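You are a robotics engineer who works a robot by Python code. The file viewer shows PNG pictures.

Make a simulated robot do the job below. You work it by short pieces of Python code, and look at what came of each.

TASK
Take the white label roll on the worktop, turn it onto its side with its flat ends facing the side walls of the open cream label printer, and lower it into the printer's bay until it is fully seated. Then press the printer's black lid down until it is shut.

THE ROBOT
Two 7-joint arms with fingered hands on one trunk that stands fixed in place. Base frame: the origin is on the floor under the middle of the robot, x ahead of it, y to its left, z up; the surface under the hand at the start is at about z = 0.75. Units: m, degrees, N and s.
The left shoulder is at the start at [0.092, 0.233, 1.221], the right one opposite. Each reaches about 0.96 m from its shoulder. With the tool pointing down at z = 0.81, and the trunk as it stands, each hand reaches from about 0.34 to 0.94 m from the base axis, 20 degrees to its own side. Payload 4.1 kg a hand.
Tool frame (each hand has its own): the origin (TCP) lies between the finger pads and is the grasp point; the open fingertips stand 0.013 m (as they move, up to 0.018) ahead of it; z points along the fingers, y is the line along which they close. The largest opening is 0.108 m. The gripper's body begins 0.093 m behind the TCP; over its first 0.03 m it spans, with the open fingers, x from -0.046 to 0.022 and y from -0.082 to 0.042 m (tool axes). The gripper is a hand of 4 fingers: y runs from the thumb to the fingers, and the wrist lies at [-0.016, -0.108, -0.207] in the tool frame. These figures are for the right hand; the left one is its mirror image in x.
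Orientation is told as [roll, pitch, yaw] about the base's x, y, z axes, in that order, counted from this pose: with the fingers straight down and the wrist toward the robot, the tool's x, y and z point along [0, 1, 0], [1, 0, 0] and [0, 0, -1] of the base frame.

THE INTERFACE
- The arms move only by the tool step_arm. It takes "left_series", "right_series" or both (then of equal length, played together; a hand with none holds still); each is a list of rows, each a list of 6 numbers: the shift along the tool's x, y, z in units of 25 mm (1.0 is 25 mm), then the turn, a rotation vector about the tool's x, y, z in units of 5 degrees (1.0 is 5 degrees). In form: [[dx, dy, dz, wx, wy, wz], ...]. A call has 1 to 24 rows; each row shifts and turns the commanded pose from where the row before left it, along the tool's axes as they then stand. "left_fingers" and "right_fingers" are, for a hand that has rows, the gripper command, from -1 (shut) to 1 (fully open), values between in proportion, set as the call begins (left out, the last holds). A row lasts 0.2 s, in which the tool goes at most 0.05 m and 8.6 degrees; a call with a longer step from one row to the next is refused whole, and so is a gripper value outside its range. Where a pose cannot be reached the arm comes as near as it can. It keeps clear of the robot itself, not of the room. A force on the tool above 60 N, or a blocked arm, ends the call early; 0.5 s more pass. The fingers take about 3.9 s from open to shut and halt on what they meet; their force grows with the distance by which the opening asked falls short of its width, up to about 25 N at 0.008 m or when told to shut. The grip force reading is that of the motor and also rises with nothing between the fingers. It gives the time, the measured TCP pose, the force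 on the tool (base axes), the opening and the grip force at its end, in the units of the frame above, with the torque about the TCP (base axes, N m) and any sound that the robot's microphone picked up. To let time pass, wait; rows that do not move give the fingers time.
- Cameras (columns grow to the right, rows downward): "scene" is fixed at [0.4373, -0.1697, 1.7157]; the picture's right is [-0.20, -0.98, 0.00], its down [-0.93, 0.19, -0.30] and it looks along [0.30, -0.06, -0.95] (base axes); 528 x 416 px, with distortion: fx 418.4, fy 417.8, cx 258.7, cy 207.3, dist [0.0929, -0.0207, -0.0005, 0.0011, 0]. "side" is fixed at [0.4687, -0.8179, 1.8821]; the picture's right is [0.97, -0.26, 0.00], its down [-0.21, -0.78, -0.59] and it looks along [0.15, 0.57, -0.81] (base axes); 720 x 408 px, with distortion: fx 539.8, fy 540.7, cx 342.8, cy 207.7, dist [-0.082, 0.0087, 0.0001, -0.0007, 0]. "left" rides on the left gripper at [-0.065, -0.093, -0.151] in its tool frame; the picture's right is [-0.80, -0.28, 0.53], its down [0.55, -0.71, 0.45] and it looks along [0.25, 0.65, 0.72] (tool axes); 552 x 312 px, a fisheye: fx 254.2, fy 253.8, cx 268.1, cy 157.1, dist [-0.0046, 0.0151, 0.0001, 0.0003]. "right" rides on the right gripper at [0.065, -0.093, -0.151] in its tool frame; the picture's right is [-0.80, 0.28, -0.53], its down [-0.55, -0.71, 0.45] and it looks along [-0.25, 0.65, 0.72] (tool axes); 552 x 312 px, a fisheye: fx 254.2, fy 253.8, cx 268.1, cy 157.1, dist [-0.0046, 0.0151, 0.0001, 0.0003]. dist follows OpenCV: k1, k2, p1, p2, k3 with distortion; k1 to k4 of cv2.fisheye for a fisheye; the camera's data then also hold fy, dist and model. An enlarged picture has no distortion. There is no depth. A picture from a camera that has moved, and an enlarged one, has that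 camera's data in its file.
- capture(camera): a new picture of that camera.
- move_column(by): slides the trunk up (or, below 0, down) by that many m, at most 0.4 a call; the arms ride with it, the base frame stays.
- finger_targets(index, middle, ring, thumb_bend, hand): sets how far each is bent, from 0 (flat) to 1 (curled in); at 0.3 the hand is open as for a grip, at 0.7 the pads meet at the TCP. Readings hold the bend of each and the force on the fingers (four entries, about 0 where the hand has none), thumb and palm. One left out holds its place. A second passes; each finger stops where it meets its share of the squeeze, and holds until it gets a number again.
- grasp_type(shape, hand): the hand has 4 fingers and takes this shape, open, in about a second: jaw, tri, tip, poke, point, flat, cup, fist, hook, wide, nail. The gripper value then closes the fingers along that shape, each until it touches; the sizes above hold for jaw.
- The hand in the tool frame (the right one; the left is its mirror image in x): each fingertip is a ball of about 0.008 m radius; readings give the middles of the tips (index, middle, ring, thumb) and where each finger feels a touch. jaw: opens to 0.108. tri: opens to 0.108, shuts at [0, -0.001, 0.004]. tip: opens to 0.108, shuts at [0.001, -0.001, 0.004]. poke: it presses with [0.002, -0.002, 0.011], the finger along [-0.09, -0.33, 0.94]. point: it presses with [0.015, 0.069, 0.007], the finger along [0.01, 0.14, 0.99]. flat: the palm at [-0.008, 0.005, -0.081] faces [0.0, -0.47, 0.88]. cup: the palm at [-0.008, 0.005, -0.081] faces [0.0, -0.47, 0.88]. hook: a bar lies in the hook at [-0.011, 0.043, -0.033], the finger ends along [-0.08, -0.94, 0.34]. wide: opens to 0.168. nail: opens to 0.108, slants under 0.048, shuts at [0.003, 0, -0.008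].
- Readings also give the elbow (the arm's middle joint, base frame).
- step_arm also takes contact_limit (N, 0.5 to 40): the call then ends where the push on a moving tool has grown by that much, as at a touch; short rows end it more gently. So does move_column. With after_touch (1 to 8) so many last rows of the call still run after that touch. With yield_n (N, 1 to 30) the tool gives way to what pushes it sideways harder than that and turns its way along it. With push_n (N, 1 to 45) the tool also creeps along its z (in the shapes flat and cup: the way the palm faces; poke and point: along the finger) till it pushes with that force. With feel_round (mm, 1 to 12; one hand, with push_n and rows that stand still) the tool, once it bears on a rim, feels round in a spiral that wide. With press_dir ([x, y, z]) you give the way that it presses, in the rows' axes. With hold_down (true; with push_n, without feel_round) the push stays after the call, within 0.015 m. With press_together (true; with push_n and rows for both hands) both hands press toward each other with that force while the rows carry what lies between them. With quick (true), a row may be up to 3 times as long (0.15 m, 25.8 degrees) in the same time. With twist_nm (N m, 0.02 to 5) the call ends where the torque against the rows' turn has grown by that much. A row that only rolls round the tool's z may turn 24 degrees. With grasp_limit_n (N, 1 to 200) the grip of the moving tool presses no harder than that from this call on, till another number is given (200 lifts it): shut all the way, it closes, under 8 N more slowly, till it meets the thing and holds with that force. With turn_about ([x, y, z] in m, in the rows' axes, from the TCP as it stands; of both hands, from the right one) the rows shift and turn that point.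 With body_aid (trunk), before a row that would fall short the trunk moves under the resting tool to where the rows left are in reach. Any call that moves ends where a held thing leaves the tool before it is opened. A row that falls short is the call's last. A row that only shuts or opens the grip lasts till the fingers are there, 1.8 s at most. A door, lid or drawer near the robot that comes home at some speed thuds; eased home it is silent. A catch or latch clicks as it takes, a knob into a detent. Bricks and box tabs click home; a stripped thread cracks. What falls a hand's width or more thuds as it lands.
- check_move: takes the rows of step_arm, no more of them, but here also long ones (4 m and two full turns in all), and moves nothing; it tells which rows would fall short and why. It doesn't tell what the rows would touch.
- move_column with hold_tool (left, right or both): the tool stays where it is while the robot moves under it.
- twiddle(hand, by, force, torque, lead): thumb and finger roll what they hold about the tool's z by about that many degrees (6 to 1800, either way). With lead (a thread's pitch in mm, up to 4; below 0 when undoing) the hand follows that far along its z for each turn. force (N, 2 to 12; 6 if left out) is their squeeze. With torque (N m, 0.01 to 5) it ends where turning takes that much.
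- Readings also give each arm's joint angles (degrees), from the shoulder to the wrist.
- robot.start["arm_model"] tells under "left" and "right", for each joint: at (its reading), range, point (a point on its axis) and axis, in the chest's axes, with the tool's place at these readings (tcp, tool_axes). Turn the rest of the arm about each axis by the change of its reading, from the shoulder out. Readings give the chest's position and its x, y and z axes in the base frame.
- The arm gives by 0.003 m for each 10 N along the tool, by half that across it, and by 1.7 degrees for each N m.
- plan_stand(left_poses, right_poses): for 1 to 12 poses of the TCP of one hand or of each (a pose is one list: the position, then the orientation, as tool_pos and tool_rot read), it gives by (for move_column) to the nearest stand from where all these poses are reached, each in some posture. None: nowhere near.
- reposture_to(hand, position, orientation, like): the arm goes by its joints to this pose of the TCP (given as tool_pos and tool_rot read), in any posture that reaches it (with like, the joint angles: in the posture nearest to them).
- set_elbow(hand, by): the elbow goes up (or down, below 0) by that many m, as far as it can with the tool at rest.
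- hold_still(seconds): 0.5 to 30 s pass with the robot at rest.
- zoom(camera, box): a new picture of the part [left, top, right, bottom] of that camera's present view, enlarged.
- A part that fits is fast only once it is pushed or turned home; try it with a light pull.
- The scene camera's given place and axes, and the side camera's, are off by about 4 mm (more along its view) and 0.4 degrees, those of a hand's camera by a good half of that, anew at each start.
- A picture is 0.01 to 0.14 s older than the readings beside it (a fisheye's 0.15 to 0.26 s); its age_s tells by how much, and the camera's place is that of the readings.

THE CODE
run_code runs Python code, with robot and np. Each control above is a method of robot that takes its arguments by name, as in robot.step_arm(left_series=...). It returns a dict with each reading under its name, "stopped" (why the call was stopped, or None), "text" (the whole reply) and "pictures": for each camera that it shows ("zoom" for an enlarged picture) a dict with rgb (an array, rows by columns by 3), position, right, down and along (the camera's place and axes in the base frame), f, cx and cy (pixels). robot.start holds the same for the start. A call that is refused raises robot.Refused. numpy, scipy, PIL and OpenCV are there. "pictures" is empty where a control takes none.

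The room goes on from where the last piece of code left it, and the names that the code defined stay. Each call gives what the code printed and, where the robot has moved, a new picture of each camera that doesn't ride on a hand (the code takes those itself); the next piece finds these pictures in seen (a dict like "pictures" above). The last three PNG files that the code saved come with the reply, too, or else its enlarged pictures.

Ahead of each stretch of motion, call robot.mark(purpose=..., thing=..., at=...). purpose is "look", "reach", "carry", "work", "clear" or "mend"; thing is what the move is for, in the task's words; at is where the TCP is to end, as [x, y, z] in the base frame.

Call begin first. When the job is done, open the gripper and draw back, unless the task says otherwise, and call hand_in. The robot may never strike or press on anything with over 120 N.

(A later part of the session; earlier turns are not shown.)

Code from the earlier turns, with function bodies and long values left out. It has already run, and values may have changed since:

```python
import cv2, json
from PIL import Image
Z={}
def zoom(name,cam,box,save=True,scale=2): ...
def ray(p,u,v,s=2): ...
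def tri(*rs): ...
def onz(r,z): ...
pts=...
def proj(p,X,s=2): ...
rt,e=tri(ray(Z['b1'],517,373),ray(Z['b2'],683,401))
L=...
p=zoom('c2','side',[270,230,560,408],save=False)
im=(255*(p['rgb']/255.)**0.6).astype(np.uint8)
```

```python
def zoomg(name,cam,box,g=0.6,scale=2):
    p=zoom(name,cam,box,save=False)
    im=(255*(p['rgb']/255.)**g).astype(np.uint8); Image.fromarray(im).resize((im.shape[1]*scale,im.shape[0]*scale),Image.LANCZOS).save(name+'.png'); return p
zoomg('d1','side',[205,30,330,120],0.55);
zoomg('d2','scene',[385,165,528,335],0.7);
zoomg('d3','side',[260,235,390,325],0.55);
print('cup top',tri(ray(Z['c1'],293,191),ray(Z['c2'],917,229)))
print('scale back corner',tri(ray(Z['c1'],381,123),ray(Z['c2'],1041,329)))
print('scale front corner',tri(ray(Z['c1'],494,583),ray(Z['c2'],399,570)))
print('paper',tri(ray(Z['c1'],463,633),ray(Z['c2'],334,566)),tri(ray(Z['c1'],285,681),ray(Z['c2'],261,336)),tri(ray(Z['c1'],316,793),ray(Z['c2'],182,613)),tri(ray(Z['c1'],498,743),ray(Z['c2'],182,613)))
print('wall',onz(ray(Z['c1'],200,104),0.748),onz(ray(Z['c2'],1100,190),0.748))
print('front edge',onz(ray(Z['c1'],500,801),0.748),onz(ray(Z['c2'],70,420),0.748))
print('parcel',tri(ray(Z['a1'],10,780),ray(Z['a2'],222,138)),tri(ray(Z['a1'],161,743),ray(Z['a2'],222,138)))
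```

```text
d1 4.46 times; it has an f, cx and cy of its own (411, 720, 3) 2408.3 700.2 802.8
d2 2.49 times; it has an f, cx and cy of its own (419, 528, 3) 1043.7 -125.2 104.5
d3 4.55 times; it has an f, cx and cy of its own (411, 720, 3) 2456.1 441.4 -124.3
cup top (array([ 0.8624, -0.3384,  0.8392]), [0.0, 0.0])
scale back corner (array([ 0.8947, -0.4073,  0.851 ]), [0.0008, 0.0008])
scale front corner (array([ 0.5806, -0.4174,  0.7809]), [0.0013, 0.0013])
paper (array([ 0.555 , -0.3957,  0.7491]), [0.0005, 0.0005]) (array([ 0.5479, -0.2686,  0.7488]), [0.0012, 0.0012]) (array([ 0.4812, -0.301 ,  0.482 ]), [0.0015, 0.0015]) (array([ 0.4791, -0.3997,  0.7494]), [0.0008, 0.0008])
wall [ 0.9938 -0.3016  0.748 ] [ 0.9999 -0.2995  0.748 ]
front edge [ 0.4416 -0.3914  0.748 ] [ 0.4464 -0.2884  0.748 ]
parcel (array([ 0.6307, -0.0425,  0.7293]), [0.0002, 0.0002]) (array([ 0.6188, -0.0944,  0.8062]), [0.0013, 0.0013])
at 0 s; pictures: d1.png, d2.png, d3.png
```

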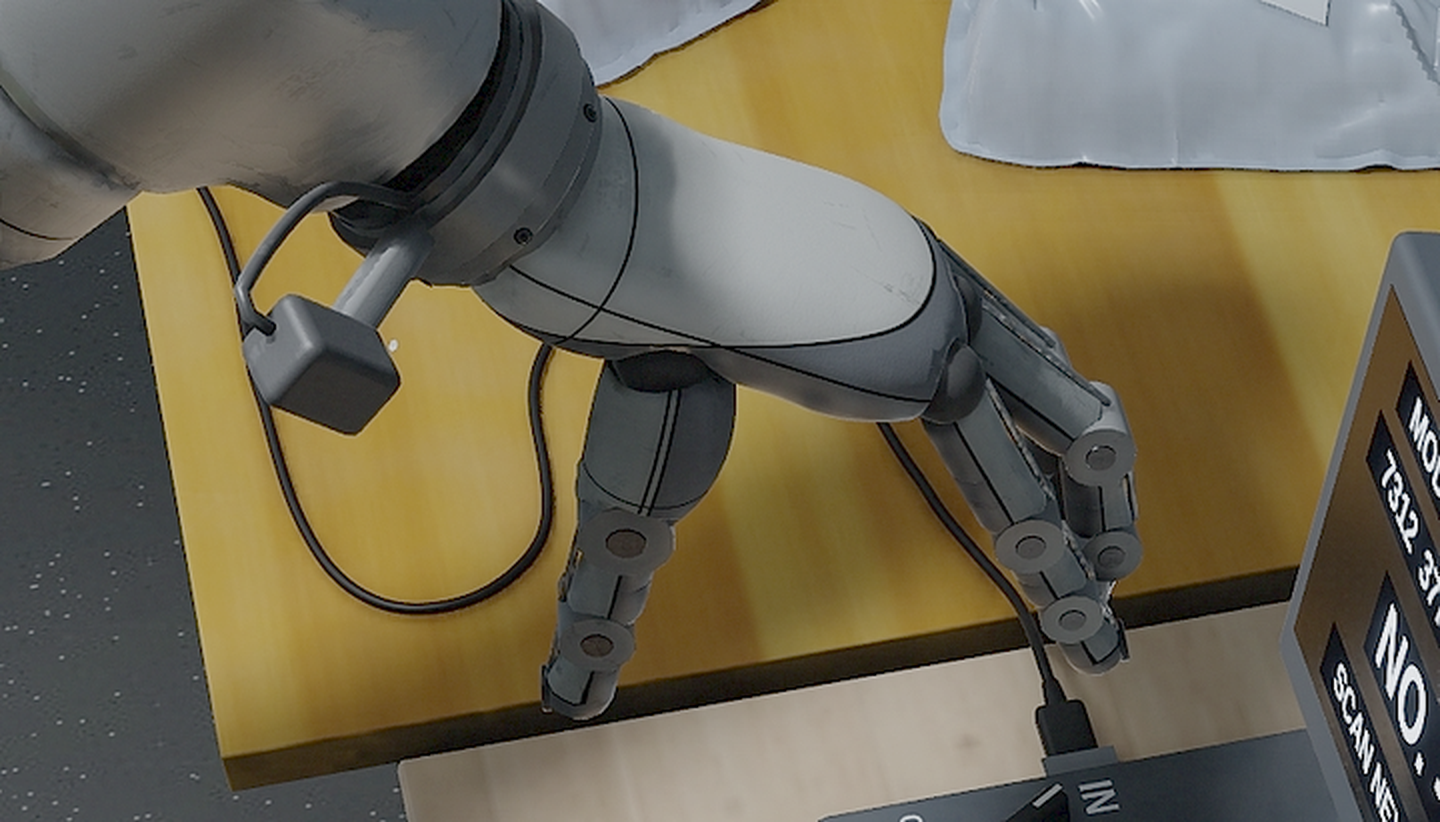

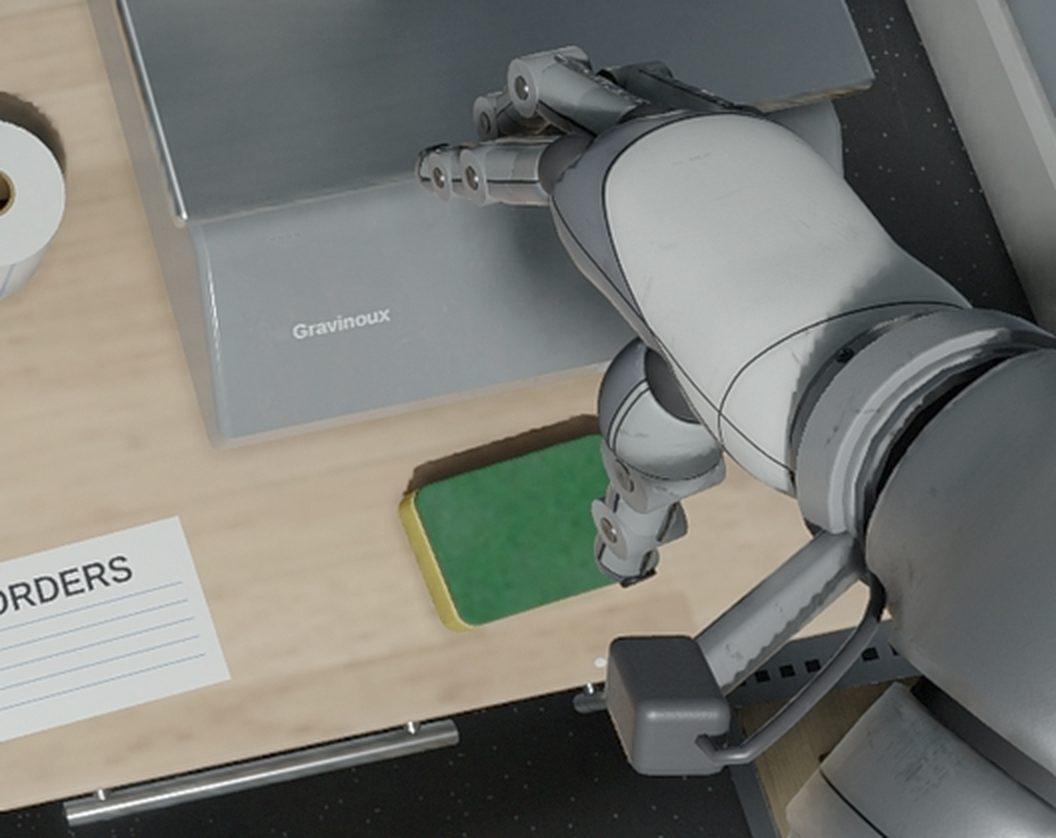

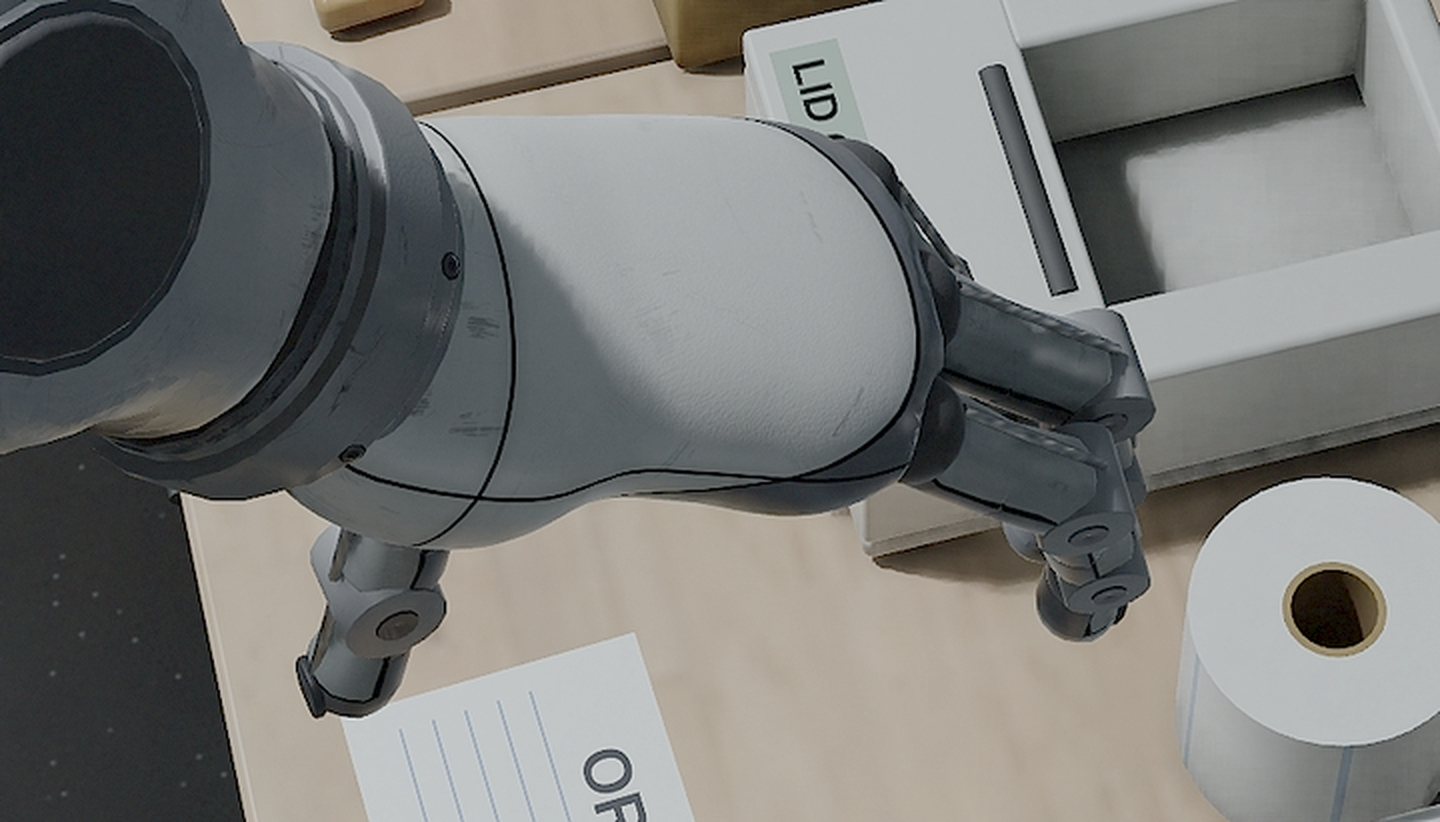

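```python
from scipy.spatial.transform import Rotation as Rot, Slerp
R0=np.array([[0,1,0],[1,0,0],[0,0,-1.]]).T
def rpy2R(rpy): return Rot.from_euler('xyz',rpy,degrees=True).as_matrix()@R0
def R2rpy(R): return Rot.from_matrix(R@R0.T).as_euler('xyz',degrees=True)
S=robot.start
pL,RL=np.array(S['left_tool_pos']),rpy2R(S['left_tool_rot']); pR,RR=np.array(S['right_tool_pos']),rpy2R(S['right_tool_rot'])
def onplane(r,p0,n):
    o,d=r; return o+d*((p0-o)@n)/(d@n)
for t in S['left_fingertips']: print(proj(Z['d1'],pL+RL@np.array(t)))
for t in S['right_fingertips']: print(proj(Z['d2'],pR+RR@np.array(t)),proj(Z['d3'],pR+RR@np.array(t)))
for k,(uv,x) in {'iPIP':((1028,547),-0.021),'iDIP':((1072,619),-0.018),'itip':((1095,645),-0.009),'iMCP':((950,385),-0.015),'mPIP':((1100,457),0.001),'mDIP':((1113,556),0.002),'tIP':((597,645),-0.002),'tMCP':((626,542),-0.004),'ttip':((583,688),0.007),'tbase':((660,370),0.0),'cam':((320,365),-0.068)}.items():
    X=onplane(ray(Z['d1'],*uv),pL+RL[:,0]*x,RL[:,0]); print(k,RL.T@(X-pL))
for k,(uv,x) in {'rPIP':((1090,537),-0.040),'rDIP':((1110,595),-0.037),'mPIP':((1110,421),-0.02),'rtip':((1072,607),-0.028),'tIP':((397,625),-0.016)}.items():
    X=onplane(ray(Z['d3'],*uv),pR+RR[:,0]*x,RR[:,0]); print(k,RR.T@(X-pR))
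print('scale foot',[onz(ray(Z['b1'],*a),0.749) for a in [(806,0),(930,450),(1037,835)]])
print('platter edge',[onz(ray(Z['b1'],*a),0.84) for a in [(868,0),(998,445)]])
print('floor',[onplane(ray(Z['a2'],*a),np.array([0,-0.1622,0]),np.array([0,1.,0])) for a in [(920,342),(585,415),(933,222),(545,311)]])
print('floor scene',[onplane(ray(Z['a1'],*a),np.array([0.7725,0,0]),np.array([1.,0,0])) for a in [(330,227),(450,205),(570,182),(305,175),(579,120)]])
zoomg('e1','scene',[310,150,400,265],0.7);
zoomg('e2','left',[440,10,552,130],0.8);
zoomg('e3','right',[60,20,260,250],0.8);
```

```text
[1097.7862  670.7244]
[1080.0223  618.9309]
[1063.1198  555.9337]
[584.2004 709.6659]
[456.5796 169.4119] [1021.348   451.3383]
[513.921  151.5646] [1064.3173  546.2356]
[571.8345 141.8668] [1083.7982  623.2439]
[635.5721 544.8203] [364.3221 687.3167]
iPIP [-0.021   0.0448 -0.0488]
iDIP [-0.018   0.0544 -0.0219]
itip [-0.009   0.0611 -0.0041]
iMCP [-0.015   0.031  -0.0942]
mPIP [ 0.001   0.067  -0.0525]
mDIP [ 0.002   0.0689 -0.0209]
tIP [-0.002  -0.0558 -0.0252]
tMCP [-0.004  -0.0453 -0.056 ]
ttip [ 0.007  -0.0605 -0.0046]
tbase [-0.     -0.0314 -0.0995]
cam [-0.068  -0.1032 -0.1701]
rPIP [-0.04    0.0567 -0.0577]
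rDIP [-0.037   0.0622 -0.0281]
mPIP [-0.02    0.066  -0.0565]
rtip [-0.028   0.0589 -0.0075]
tIP [-0.016  -0.0541 -0.0364]
scale foot [array([ 0.7884, -0.4178,  0.749 ]), array([ 0.6954, -0.4183,  0.749 ]), array([ 0.6197, -0.4188,  0.749 ])]
platter edge [array([ 0.7532, -0.4051,  0.84  ]), array([ 0.6697, -0.4064,  0.84  ])]
floor [array([ 0.7744, -0.1622,  0.7581]), array([ 0.6908, -0.1622,  0.7596]), array([ 0.7733, -0.1622,  0.8105]), array([ 0.6798, -0.1622,  0.8097])]
floor scene [array([ 0.7725, -0.1662,  0.7585]), array([ 0.7725, -0.2032,  0.758 ]), array([ 0.7725, -0.2405,  0.7583]), array([ 0.7725, -0.1621,  0.8073]), array([ 0.7725, -0.243 ,  0.8103])]
e1 3.65 times; it has an f, cx and cy of its own (419, 528, 3) 1525.6 -84.0 208.3
e2 1.08 times; it has an f, cx and cy of its own (552, 552, 3) 273.6 -34.9 586.6
e3 1.66 times; it has an f, cx and cy of its own (552, 552, 3) 420.9 539.7 339.2
at 0 s; pictures: e1.png, e2.png, e3.png
```

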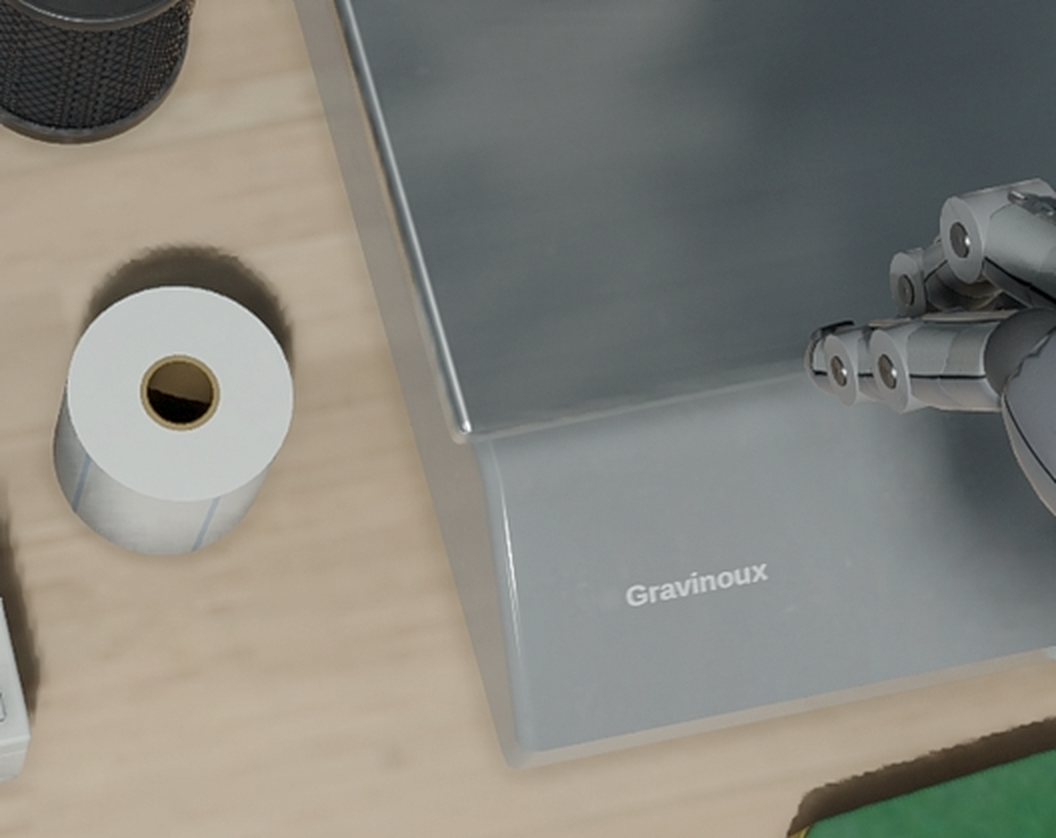

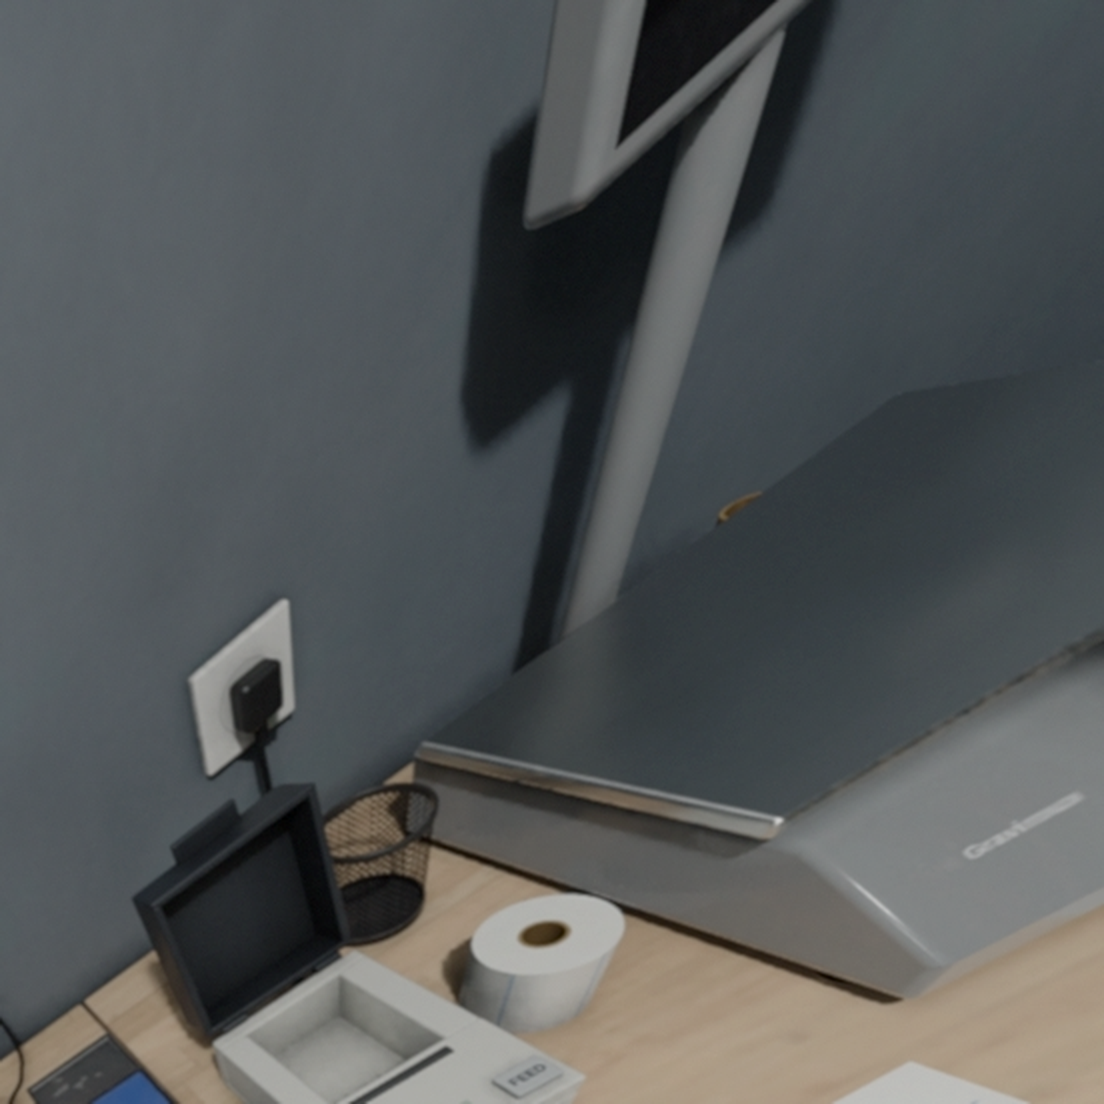

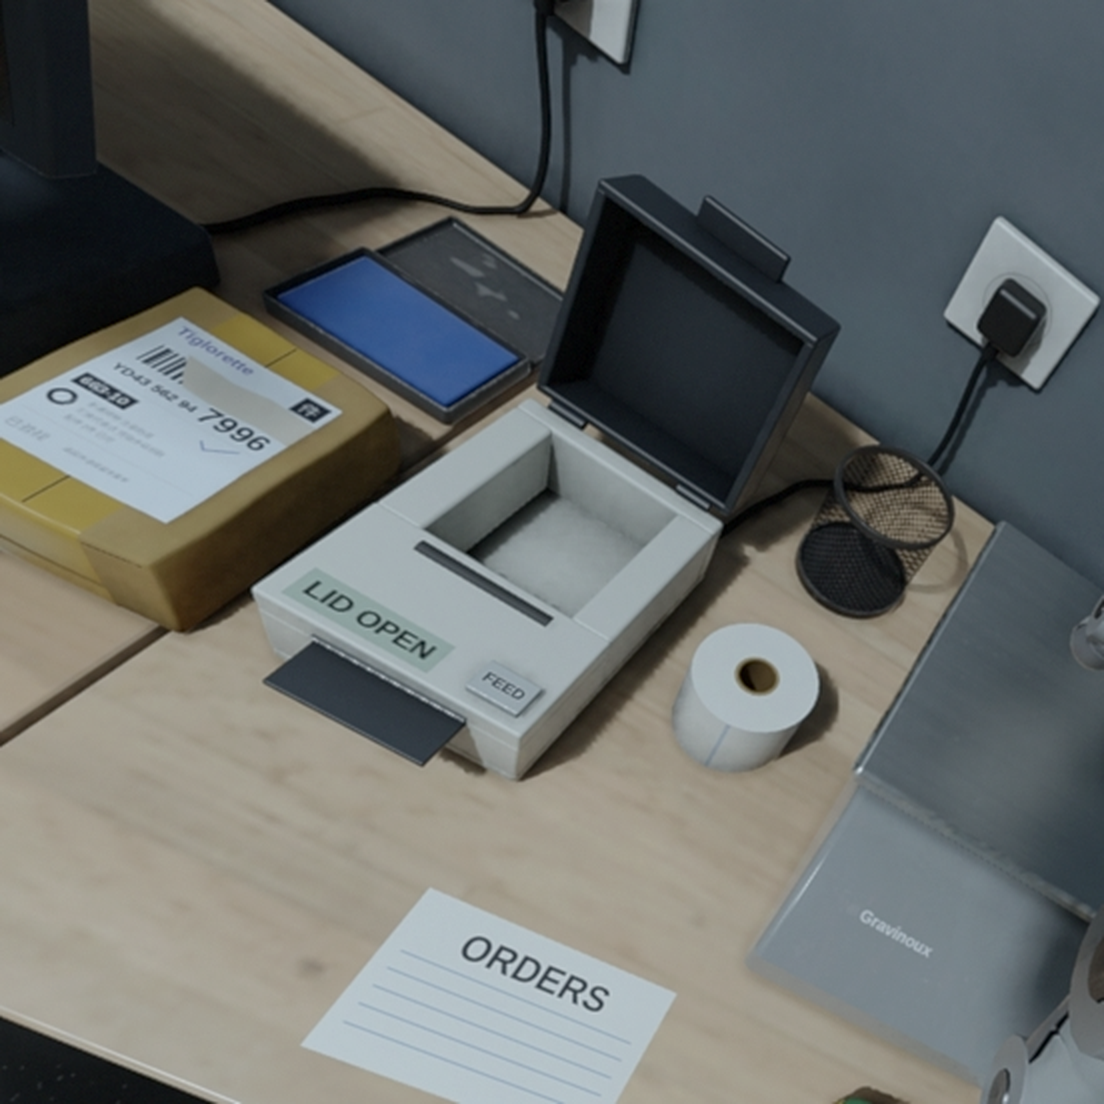

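```python
from scipy.optimize import least_squares
obs={ # name: list of (picture,u,v)
'bay_bl':[('a1',305,175),('a2',933,220),('e3',551,430),('e2',342,975)],
'bay_br':[('a1',579,120),('a2',1045,510),('e3',675,512)],
'bay_fl':[('a1',366,487),('a2',543,309),('e3',422,528)],
'bay_fr':[('a1',638,433),('a2',638,601),('e3',572,617)],
'front_left':[('a1',333,742),('a2',231,293),('e3',252,591)],
'roll':[('b1',517,373),('b2',683,401),('e3',757,677),('e2',544,934)],
'scale':[('b1',1017,440),('b2',607,740),('e3',860,771),('e2',777,821)],
'lid_rim_l':[('a3',137,325),('b3',620,60),('e3',601,182),('e2',137,895)],
'lid_rim_r':[('a3',802,205),('b3',787,449),('e3',817,339)],
'paper1':[('c1',463,633),('c2',334,566),('e3',677,994),('e2',912,1062)],
'paper2':[('c1',285,681),('c2',261,336),('e3',430,887)],
}
obs['paper1']=obs['paper1'][:3]; obs['paper2'].append(('e2',912,1062)) if False else None
for k,v in obs.items():
    X,_=tri(ray(Z[v[0][0]],*v[0][1:]),ray(Z[v[1][0]],*v[1][1:]))
    print(k,X,[(o[0],(proj(Z[o[0]],X)-o[1:]).round(1)) for o in v[2:]], proj(Z['e2'],X).round())
def mark(name,pts,out,g=0.6,r=None):
    p=Z[name]; im=(255*(p['rgb']/255.)**g).astype(np.uint8); im=cv2.resize(im,None,fx=2,fy=2,interpolation=cv2.INTER_CUBIC)
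    for X in pts:
        u=proj(p,X); rr=4 if r is None else int(2*p['f']*r/((X-p['position'])@p['along']))
        cv2.circle(im,(int(round(u[0])),int(round(u[1]))),rr,(255,0,0),1)
    Image.fromarray(im).save(out)
TR=[pR+RR@np.array(t) for t in S['right_fingertips']]; TL=[pL+RL@np.array(t) for t in S['left_fingertips']]
zoom('f1','scene',[385,180,465,290],save=False); mark('f1',TR,'f1.png',r=0.008)
zoom('f2','scene',[30,230,120,345],save=False); mark('f2',TL,'f2.png',r=0.008)
mark('d1',TL,'f3.png',r=0.008)
```

```text
bay_bl [ 0.7724 -0.162   0.8104] [('e3', array([-12.8,  -1. ])), ('e2', array([-107.2,   67.6]))] [ 235. 1043.]
bay_br [ 0.7726 -0.2428  0.8114] [('e3', array([-7.3, -0.3]))] [328. 981.]
bay_fl [ 0.6779 -0.1626  0.8108] [('e3', array([-14.2,  -2.2]))] [ 319. 1113.]
bay_fr [ 0.6782 -0.2406  0.809 ] [('e3', array([-16.3,  -1.9]))] [ 427. 1049.]
front_left [ 0.6091 -0.1409  0.8122] [('e3', array([-17.5,  -4.8]))] [ 364. 1197.]
roll [ 0.7082 -0.3347  0.8088] [('e3', array([-11.1,  -3.6])), ('e2', array([-15.2,   8.6]))] [529. 943.]
scale [ 0.6684 -0.4073  0.849 ] [('e3', array([-14.3,  -4.6])), ('e2', array([-19.6,  13. ]))] [757. 834.]
lid_rim_l [ 0.823  -0.1403  0.9393] [('e3', array([-15.5,  -2.8])), ('e2', array([ 3.5, 21.1]))] [141. 916.]
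lid_rim_r [ 0.8225 -0.2641  0.939 ] [('e3', array([-14. ,   2.1]))] [302. 797.]
paper1 [ 0.555  -0.3957  0.7491] [('e3', array([-11.8,  -3.6]))] [ 891. 1069.]
paper2 [ 0.5479 -0.2686  0.7488] [('e3', array([-13.9,  -1.7]))] [ 649. 1201.]
f1 3.84 times; it has an f, cx and cy of its own (419, 528, 3) 1607.2 -363.3 103.8
f2 3.70 times; it has an f, cx and cy of its own (419, 528, 3) 1546.0 928.9 -82.4
at 0 s; pictures: f1.png, f2.png, f3.png
```

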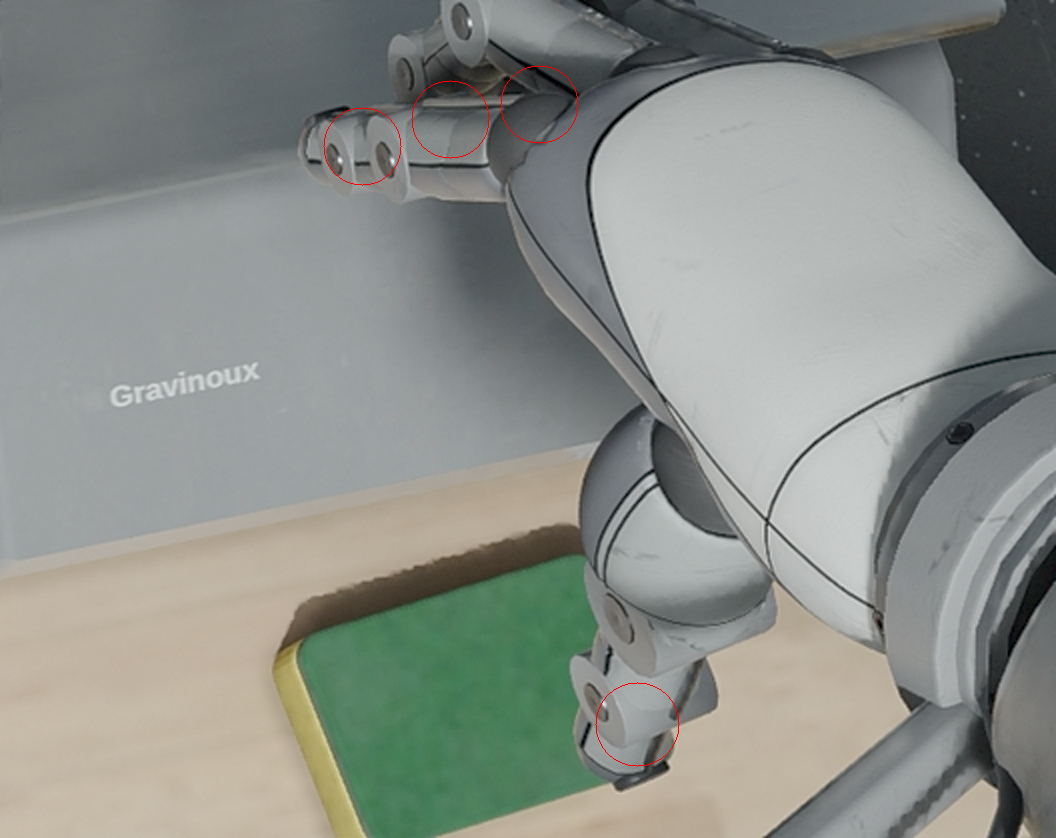

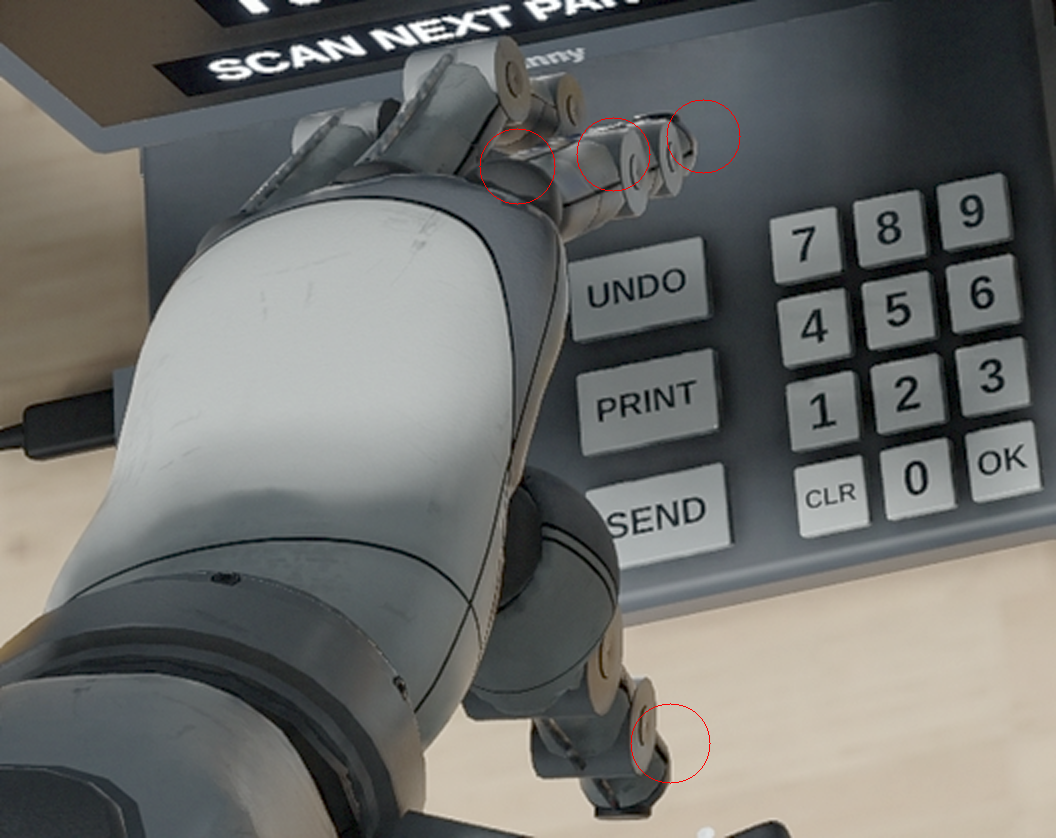

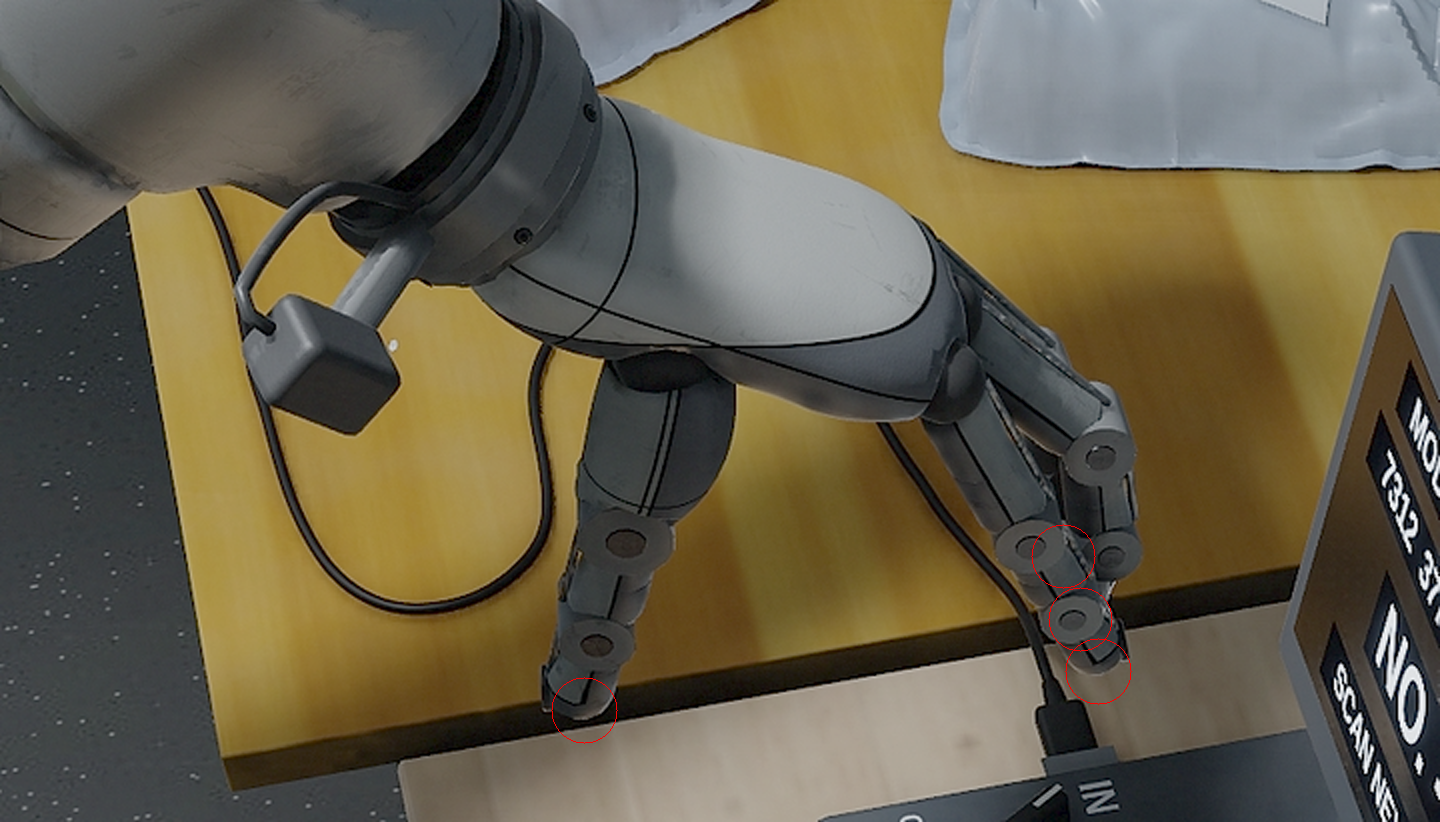

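```python
obs['bay_bl']=obs['bay_bl'][:3]; obs['bay_br'].append(('e2',342,975)); obs['lid_rim_l']=obs['lid_rim_l'][:3]; obs['paper1'].append(('e2',912,1062)); obs['bay_fr'].append(('e2',446,1041))
obs['hinge_l']=[('a3',291,745),('b3',456,394)]; obs['hinge_r']=[('a3',774,657),('b3',577,703)]
obs['lid_top_l']=[('a3',113,183),('b3',743,56)]; obs['lid_top_r']=[('a3',765,66),('b3',916,432)]
obs['tab_l']=[('a3',305,108),('b3',790,125)]; obs['tab_r']=[('a3',570,62),('b3',864,277)]
obs['foot_fr']=[('a1',760,692),('b2',43,326),('e3',517,779)]
obs['back_r']=[('a1',645,71),('a2',1128,575)]
obs['scale_front']=[('c1',494,583),('c2',399,570)]
camof={k:'scene' for k in ['a1','a3','b1','c1','d2','e1','f1','f2']}; camof.update({k:'side' for k in ['a2','b2','b3','c2','d1','d3']}); camof.update(e2='left',e3='right')
known=[('f1',TR[0],337,148),('f1',TR[3],621,743),('f2',TL[0],661,153),('f2',TL[3],627,770),('d1',TL[0],1092,641),('d1',TL[3],583,686),('d3',TR[2],1072,607),('d3',TR[3],355,673)]
cams=['scene','side','left','right']
def corr(p,c):
    q=dict(p); M=np.c_[p['right'],p['down'],p['along']]; M2=M@Rot.from_rotvec(c[3:]).as_matrix()
    q['position']=p['position']+M@c[:3]; q['right'],q['down'],q['along']=M2.T; return q
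def BA():
    names=list(obs); X0=np.array([tri(*[ray(Z[o[0]],*o[1:]) for o in obs[k]])[0] for k in names])
    def res(x):
        C={c:x[6*i:6*i+6] for i,c in enumerate(cams)}; X=x[24:].reshape(-1,3); r=[]
        P={n:corr(Z[n],C[camof[n]]) for n in camof}
        for k,Xk in zip(names,X):
            for n,u,v in obs[k]: r+=list((proj(P[n],Xk)-(u,v))/2.5)
        for n,Xk,u,v in known: r+=list((proj(P[n],Xk)-(u,v))/5)
        for c in cams:
            s=1 if c in('scene','side') else 0.6
            r+=list(C[c]/(s*np.array([.003,.003,.005,.005,.005,.005])))
        return np.array(r)
    sol=least_squares(res,np.r_[np.zeros(24),X0.ravel()],x_scale=0.001,loss='soft_l1')
    C={c:sol.x[6*i:6*i+6] for i,c in enumerate(cams)}; W=dict(zip(names,sol.x[24:].reshape(-1,3)))
    print('rms',np.sqrt(np.mean(sol.fun**2)),np.abs(sol.fun).max())
    return C,W
C,W=BA()
for c in C: print(c,C[c])
for k in W: print(k,W[k])
cz=lambda n: corr(Z[n],C[camof[n]])
print('scale foot',[onz(ray(cz('b1'),*a),0.755) for a in [(806,0),(930,450),(1037,835)]])
print('floor',[onplane(ray(cz('a2'),*a),W['bay_bl'],np.array([0,1.,0])) for a in [(920,342),(585,415),(933,222),(545,311)]])
print('stripe',tri(ray(cz('b1'),582,559),ray(cz('b2'),494,466)),tri(ray(cz('b1'),544,651),ray(cz('b2'),479,618)))
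```

```text
rms 0.5144892174291434 1.8021779870151022
scene [ 0.0031 -0.0004  0.0067  0.003   0.0046  0.0019]
side [ 0.002  -0.0017  0.0003 -0.0055 -0.0008 -0.0017]
left [-0.0008 -0.0008  0.0008  0.0014 -0.0012 -0.0004]
right [-0.0008  0.0004  0.0018 -0.0008 -0.0002 -0.0008]
bay_bl [ 0.7712 -0.1706  0.8155]
bay_br [ 0.7716 -0.2502  0.8154]
bay_fl [ 0.6778 -0.1709  0.815 ]
bay_fr [ 0.678  -0.2485  0.8136]
front_left [ 0.6097 -0.1493  0.8156]
roll [ 0.708  -0.3413  0.8124]
scale [ 0.6686 -0.4133  0.8522]
lid_rim_l [ 0.8211 -0.1489  0.9434]
lid_rim_r [ 0.8207 -0.2711  0.9437]
paper1 [ 0.5557 -0.4019  0.7511]
paper2 [ 0.549  -0.2754  0.7514]
hinge_l [ 0.784  -0.1603  0.8207]
hinge_r [ 0.7844 -0.2603  0.8185]
lid_top_l [ 0.8555 -0.1488  0.9338]
lid_top_r [ 0.8543 -0.271   0.9363]
tab_l [ 0.8524 -0.1859  0.9533]
tab_r [ 0.8527 -0.2345  0.9529]
foot_fr [ 0.611  -0.2717  0.7556]
back_r [ 0.7829 -0.2719  0.8177]
scale_front [ 0.5817 -0.4234  0.7837]
scale foot [array([ 0.7877, -0.4239,  0.755 ]), array([ 0.6956, -0.424 ,  0.755 ]), array([ 0.6207, -0.4242,  0.755 ])]
floor [array([ 0.7725, -0.1706,  0.7619]), array([ 0.6895, -0.1706,  0.7632]), array([ 0.7714, -0.1706,  0.8144]), array([ 0.6785, -0.1706,  0.8134])]
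stripe (array([ 0.6728, -0.3446,  0.8121]), [0.0002, 0.0002]) (array([ 0.6731, -0.3453,  0.7505]), [0.0002, 0.0002])
at 0 s; pictures: none, as the robot has not moved
```

```python
print('tray',tri(ray(cz('a1'),701,776),ray(cz('e3'),423,765)),tri(ray(cz('a1'),447,827),ray(cz('e3'),262,680)),tri(ray(cz('a1'),683,684),ray(cz('e3'),466,720)))
WR=np.array([-0.016,-0.108,-0.207]); AX=np.array([0,0.606,0.795])
def circ(c,ax,r,n=60):
    ax=ax/np.linalg.norm(ax); a=np.cross(ax,[1,0.3,0.2]); a/=np.linalg.norm(a); b=np.cross(ax,a); t=np.linspace(0,2*np.pi,n)
    return c+r*(np.outer(np.cos(t),a)+np.outer(np.sin(t),b))
def overlay(p,lines,out,g=0.6,balls=()):
    im=(255*(p['rgb']/255.)**g).astype(np.uint8); im=cv2.resize(im,None,fx=2,fy=2,interpolation=cv2.INTER_CUBIC)
    cols=[(255,0,0),(0,255,0),(0,128,255),(255,255,0),(255,0,255)]
    for i,l in enumerate(lines): cv2.polylines(im,[np.round(proj(p,l)).astype(np.int32)],False,cols[i%5],1,cv2.LINE_AA)
    for X,r in balls:
        u=proj(p,X); cv2.circle(im,(int(round(u[0])),int(round(u[1]))),int(2*p['f']*r/((X-p['position'])@p['along'])),(255,128,0),1,cv2.LINE_AA)
    Image.fromarray(im).save(out)
def zc(cam,box):
    p=robot.zoom(camera=cam,box=box)['pictures']['zoom']; return corr(p,C[cam])
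def handballs(w=0.108):
    d=(0.108-w)/2
    ch=[[(0.010,0.028,-0.088,0.014),(0.013,0.045-0.45*d,-0.042,0.010),(0.010,0.055-0.75*d,-0.015,0.009),(0.009,0.061-d,0.005,0.0085)],
        [(-0.012,0.032,-0.09,0.014),(-0.01,0.067-0.35*d,-0.046,0.011),(-0.01,0.068-0.75*d,-0.014,0.009),(-0.01,0.062-d,0.005,0.0085)],
        [(-0.034,0.026,-0.09,0.014),(-0.033,0.058-0.35*d,-0.048,0.011),(-0.03,0.063-0.75*d,-0.02,0.009),(-0.028,0.062-d,0.001,0.0085)],
        [(-0.008,-0.033,-0.082,0.02),(-0.007,-0.045+0.4*d,-0.049,0.013),(-0.006,-0.056+0.8*d,-0.018,0.010),(-0.006,-0.061+d,0.003,0.009)]]
    B=[]
    for c in ch:
        c=np.array(c)
        for i in range(3):
            for t in (0,0.33,0.66): B.append(c[i]*(1-t)+c[i+1]*t)
        B.append(c[3])
    return np.array(B)
rings=[(0.085,0.033),(0.065,0.035),(0.05,0.042),(0.0,0.05)]
mir=np.array([-1,1,1])
p=zc('side',[150,0,330,125]); overlay(p,[pL+(RL@(circ(WR+AX*s,AX,r)*mir).T).T for s,r in rings],'g1.png',balls=[(pL+RL@(b[:3]*mir),b[3]) for b in handballs()[::3]])
p=zc('side',[170,200,390,325]); overlay(p,[pR+(RR@(circ(WR+AX*s,AX,r)).T).T for s,r in rings],'g2.png')
p=zc('scene',[380,170,528,416]); overlay(p,[pR+(RR@(circ(WR+AX*s,AX,r)).T).T for s,r in rings],'g3.png')
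```

```text
tray (array([ 0.5831, -0.2461,  0.7995]), [0.0001, 0.0001]) (array([ 0.5828, -0.1751,  0.8011]), [0.0002, 0.0002]) (array([ 0.6084, -0.2464,  0.8046]), [0.0003, 0.0003])
at 0 s; pictures: g1.png, g2.png, g3.png
```

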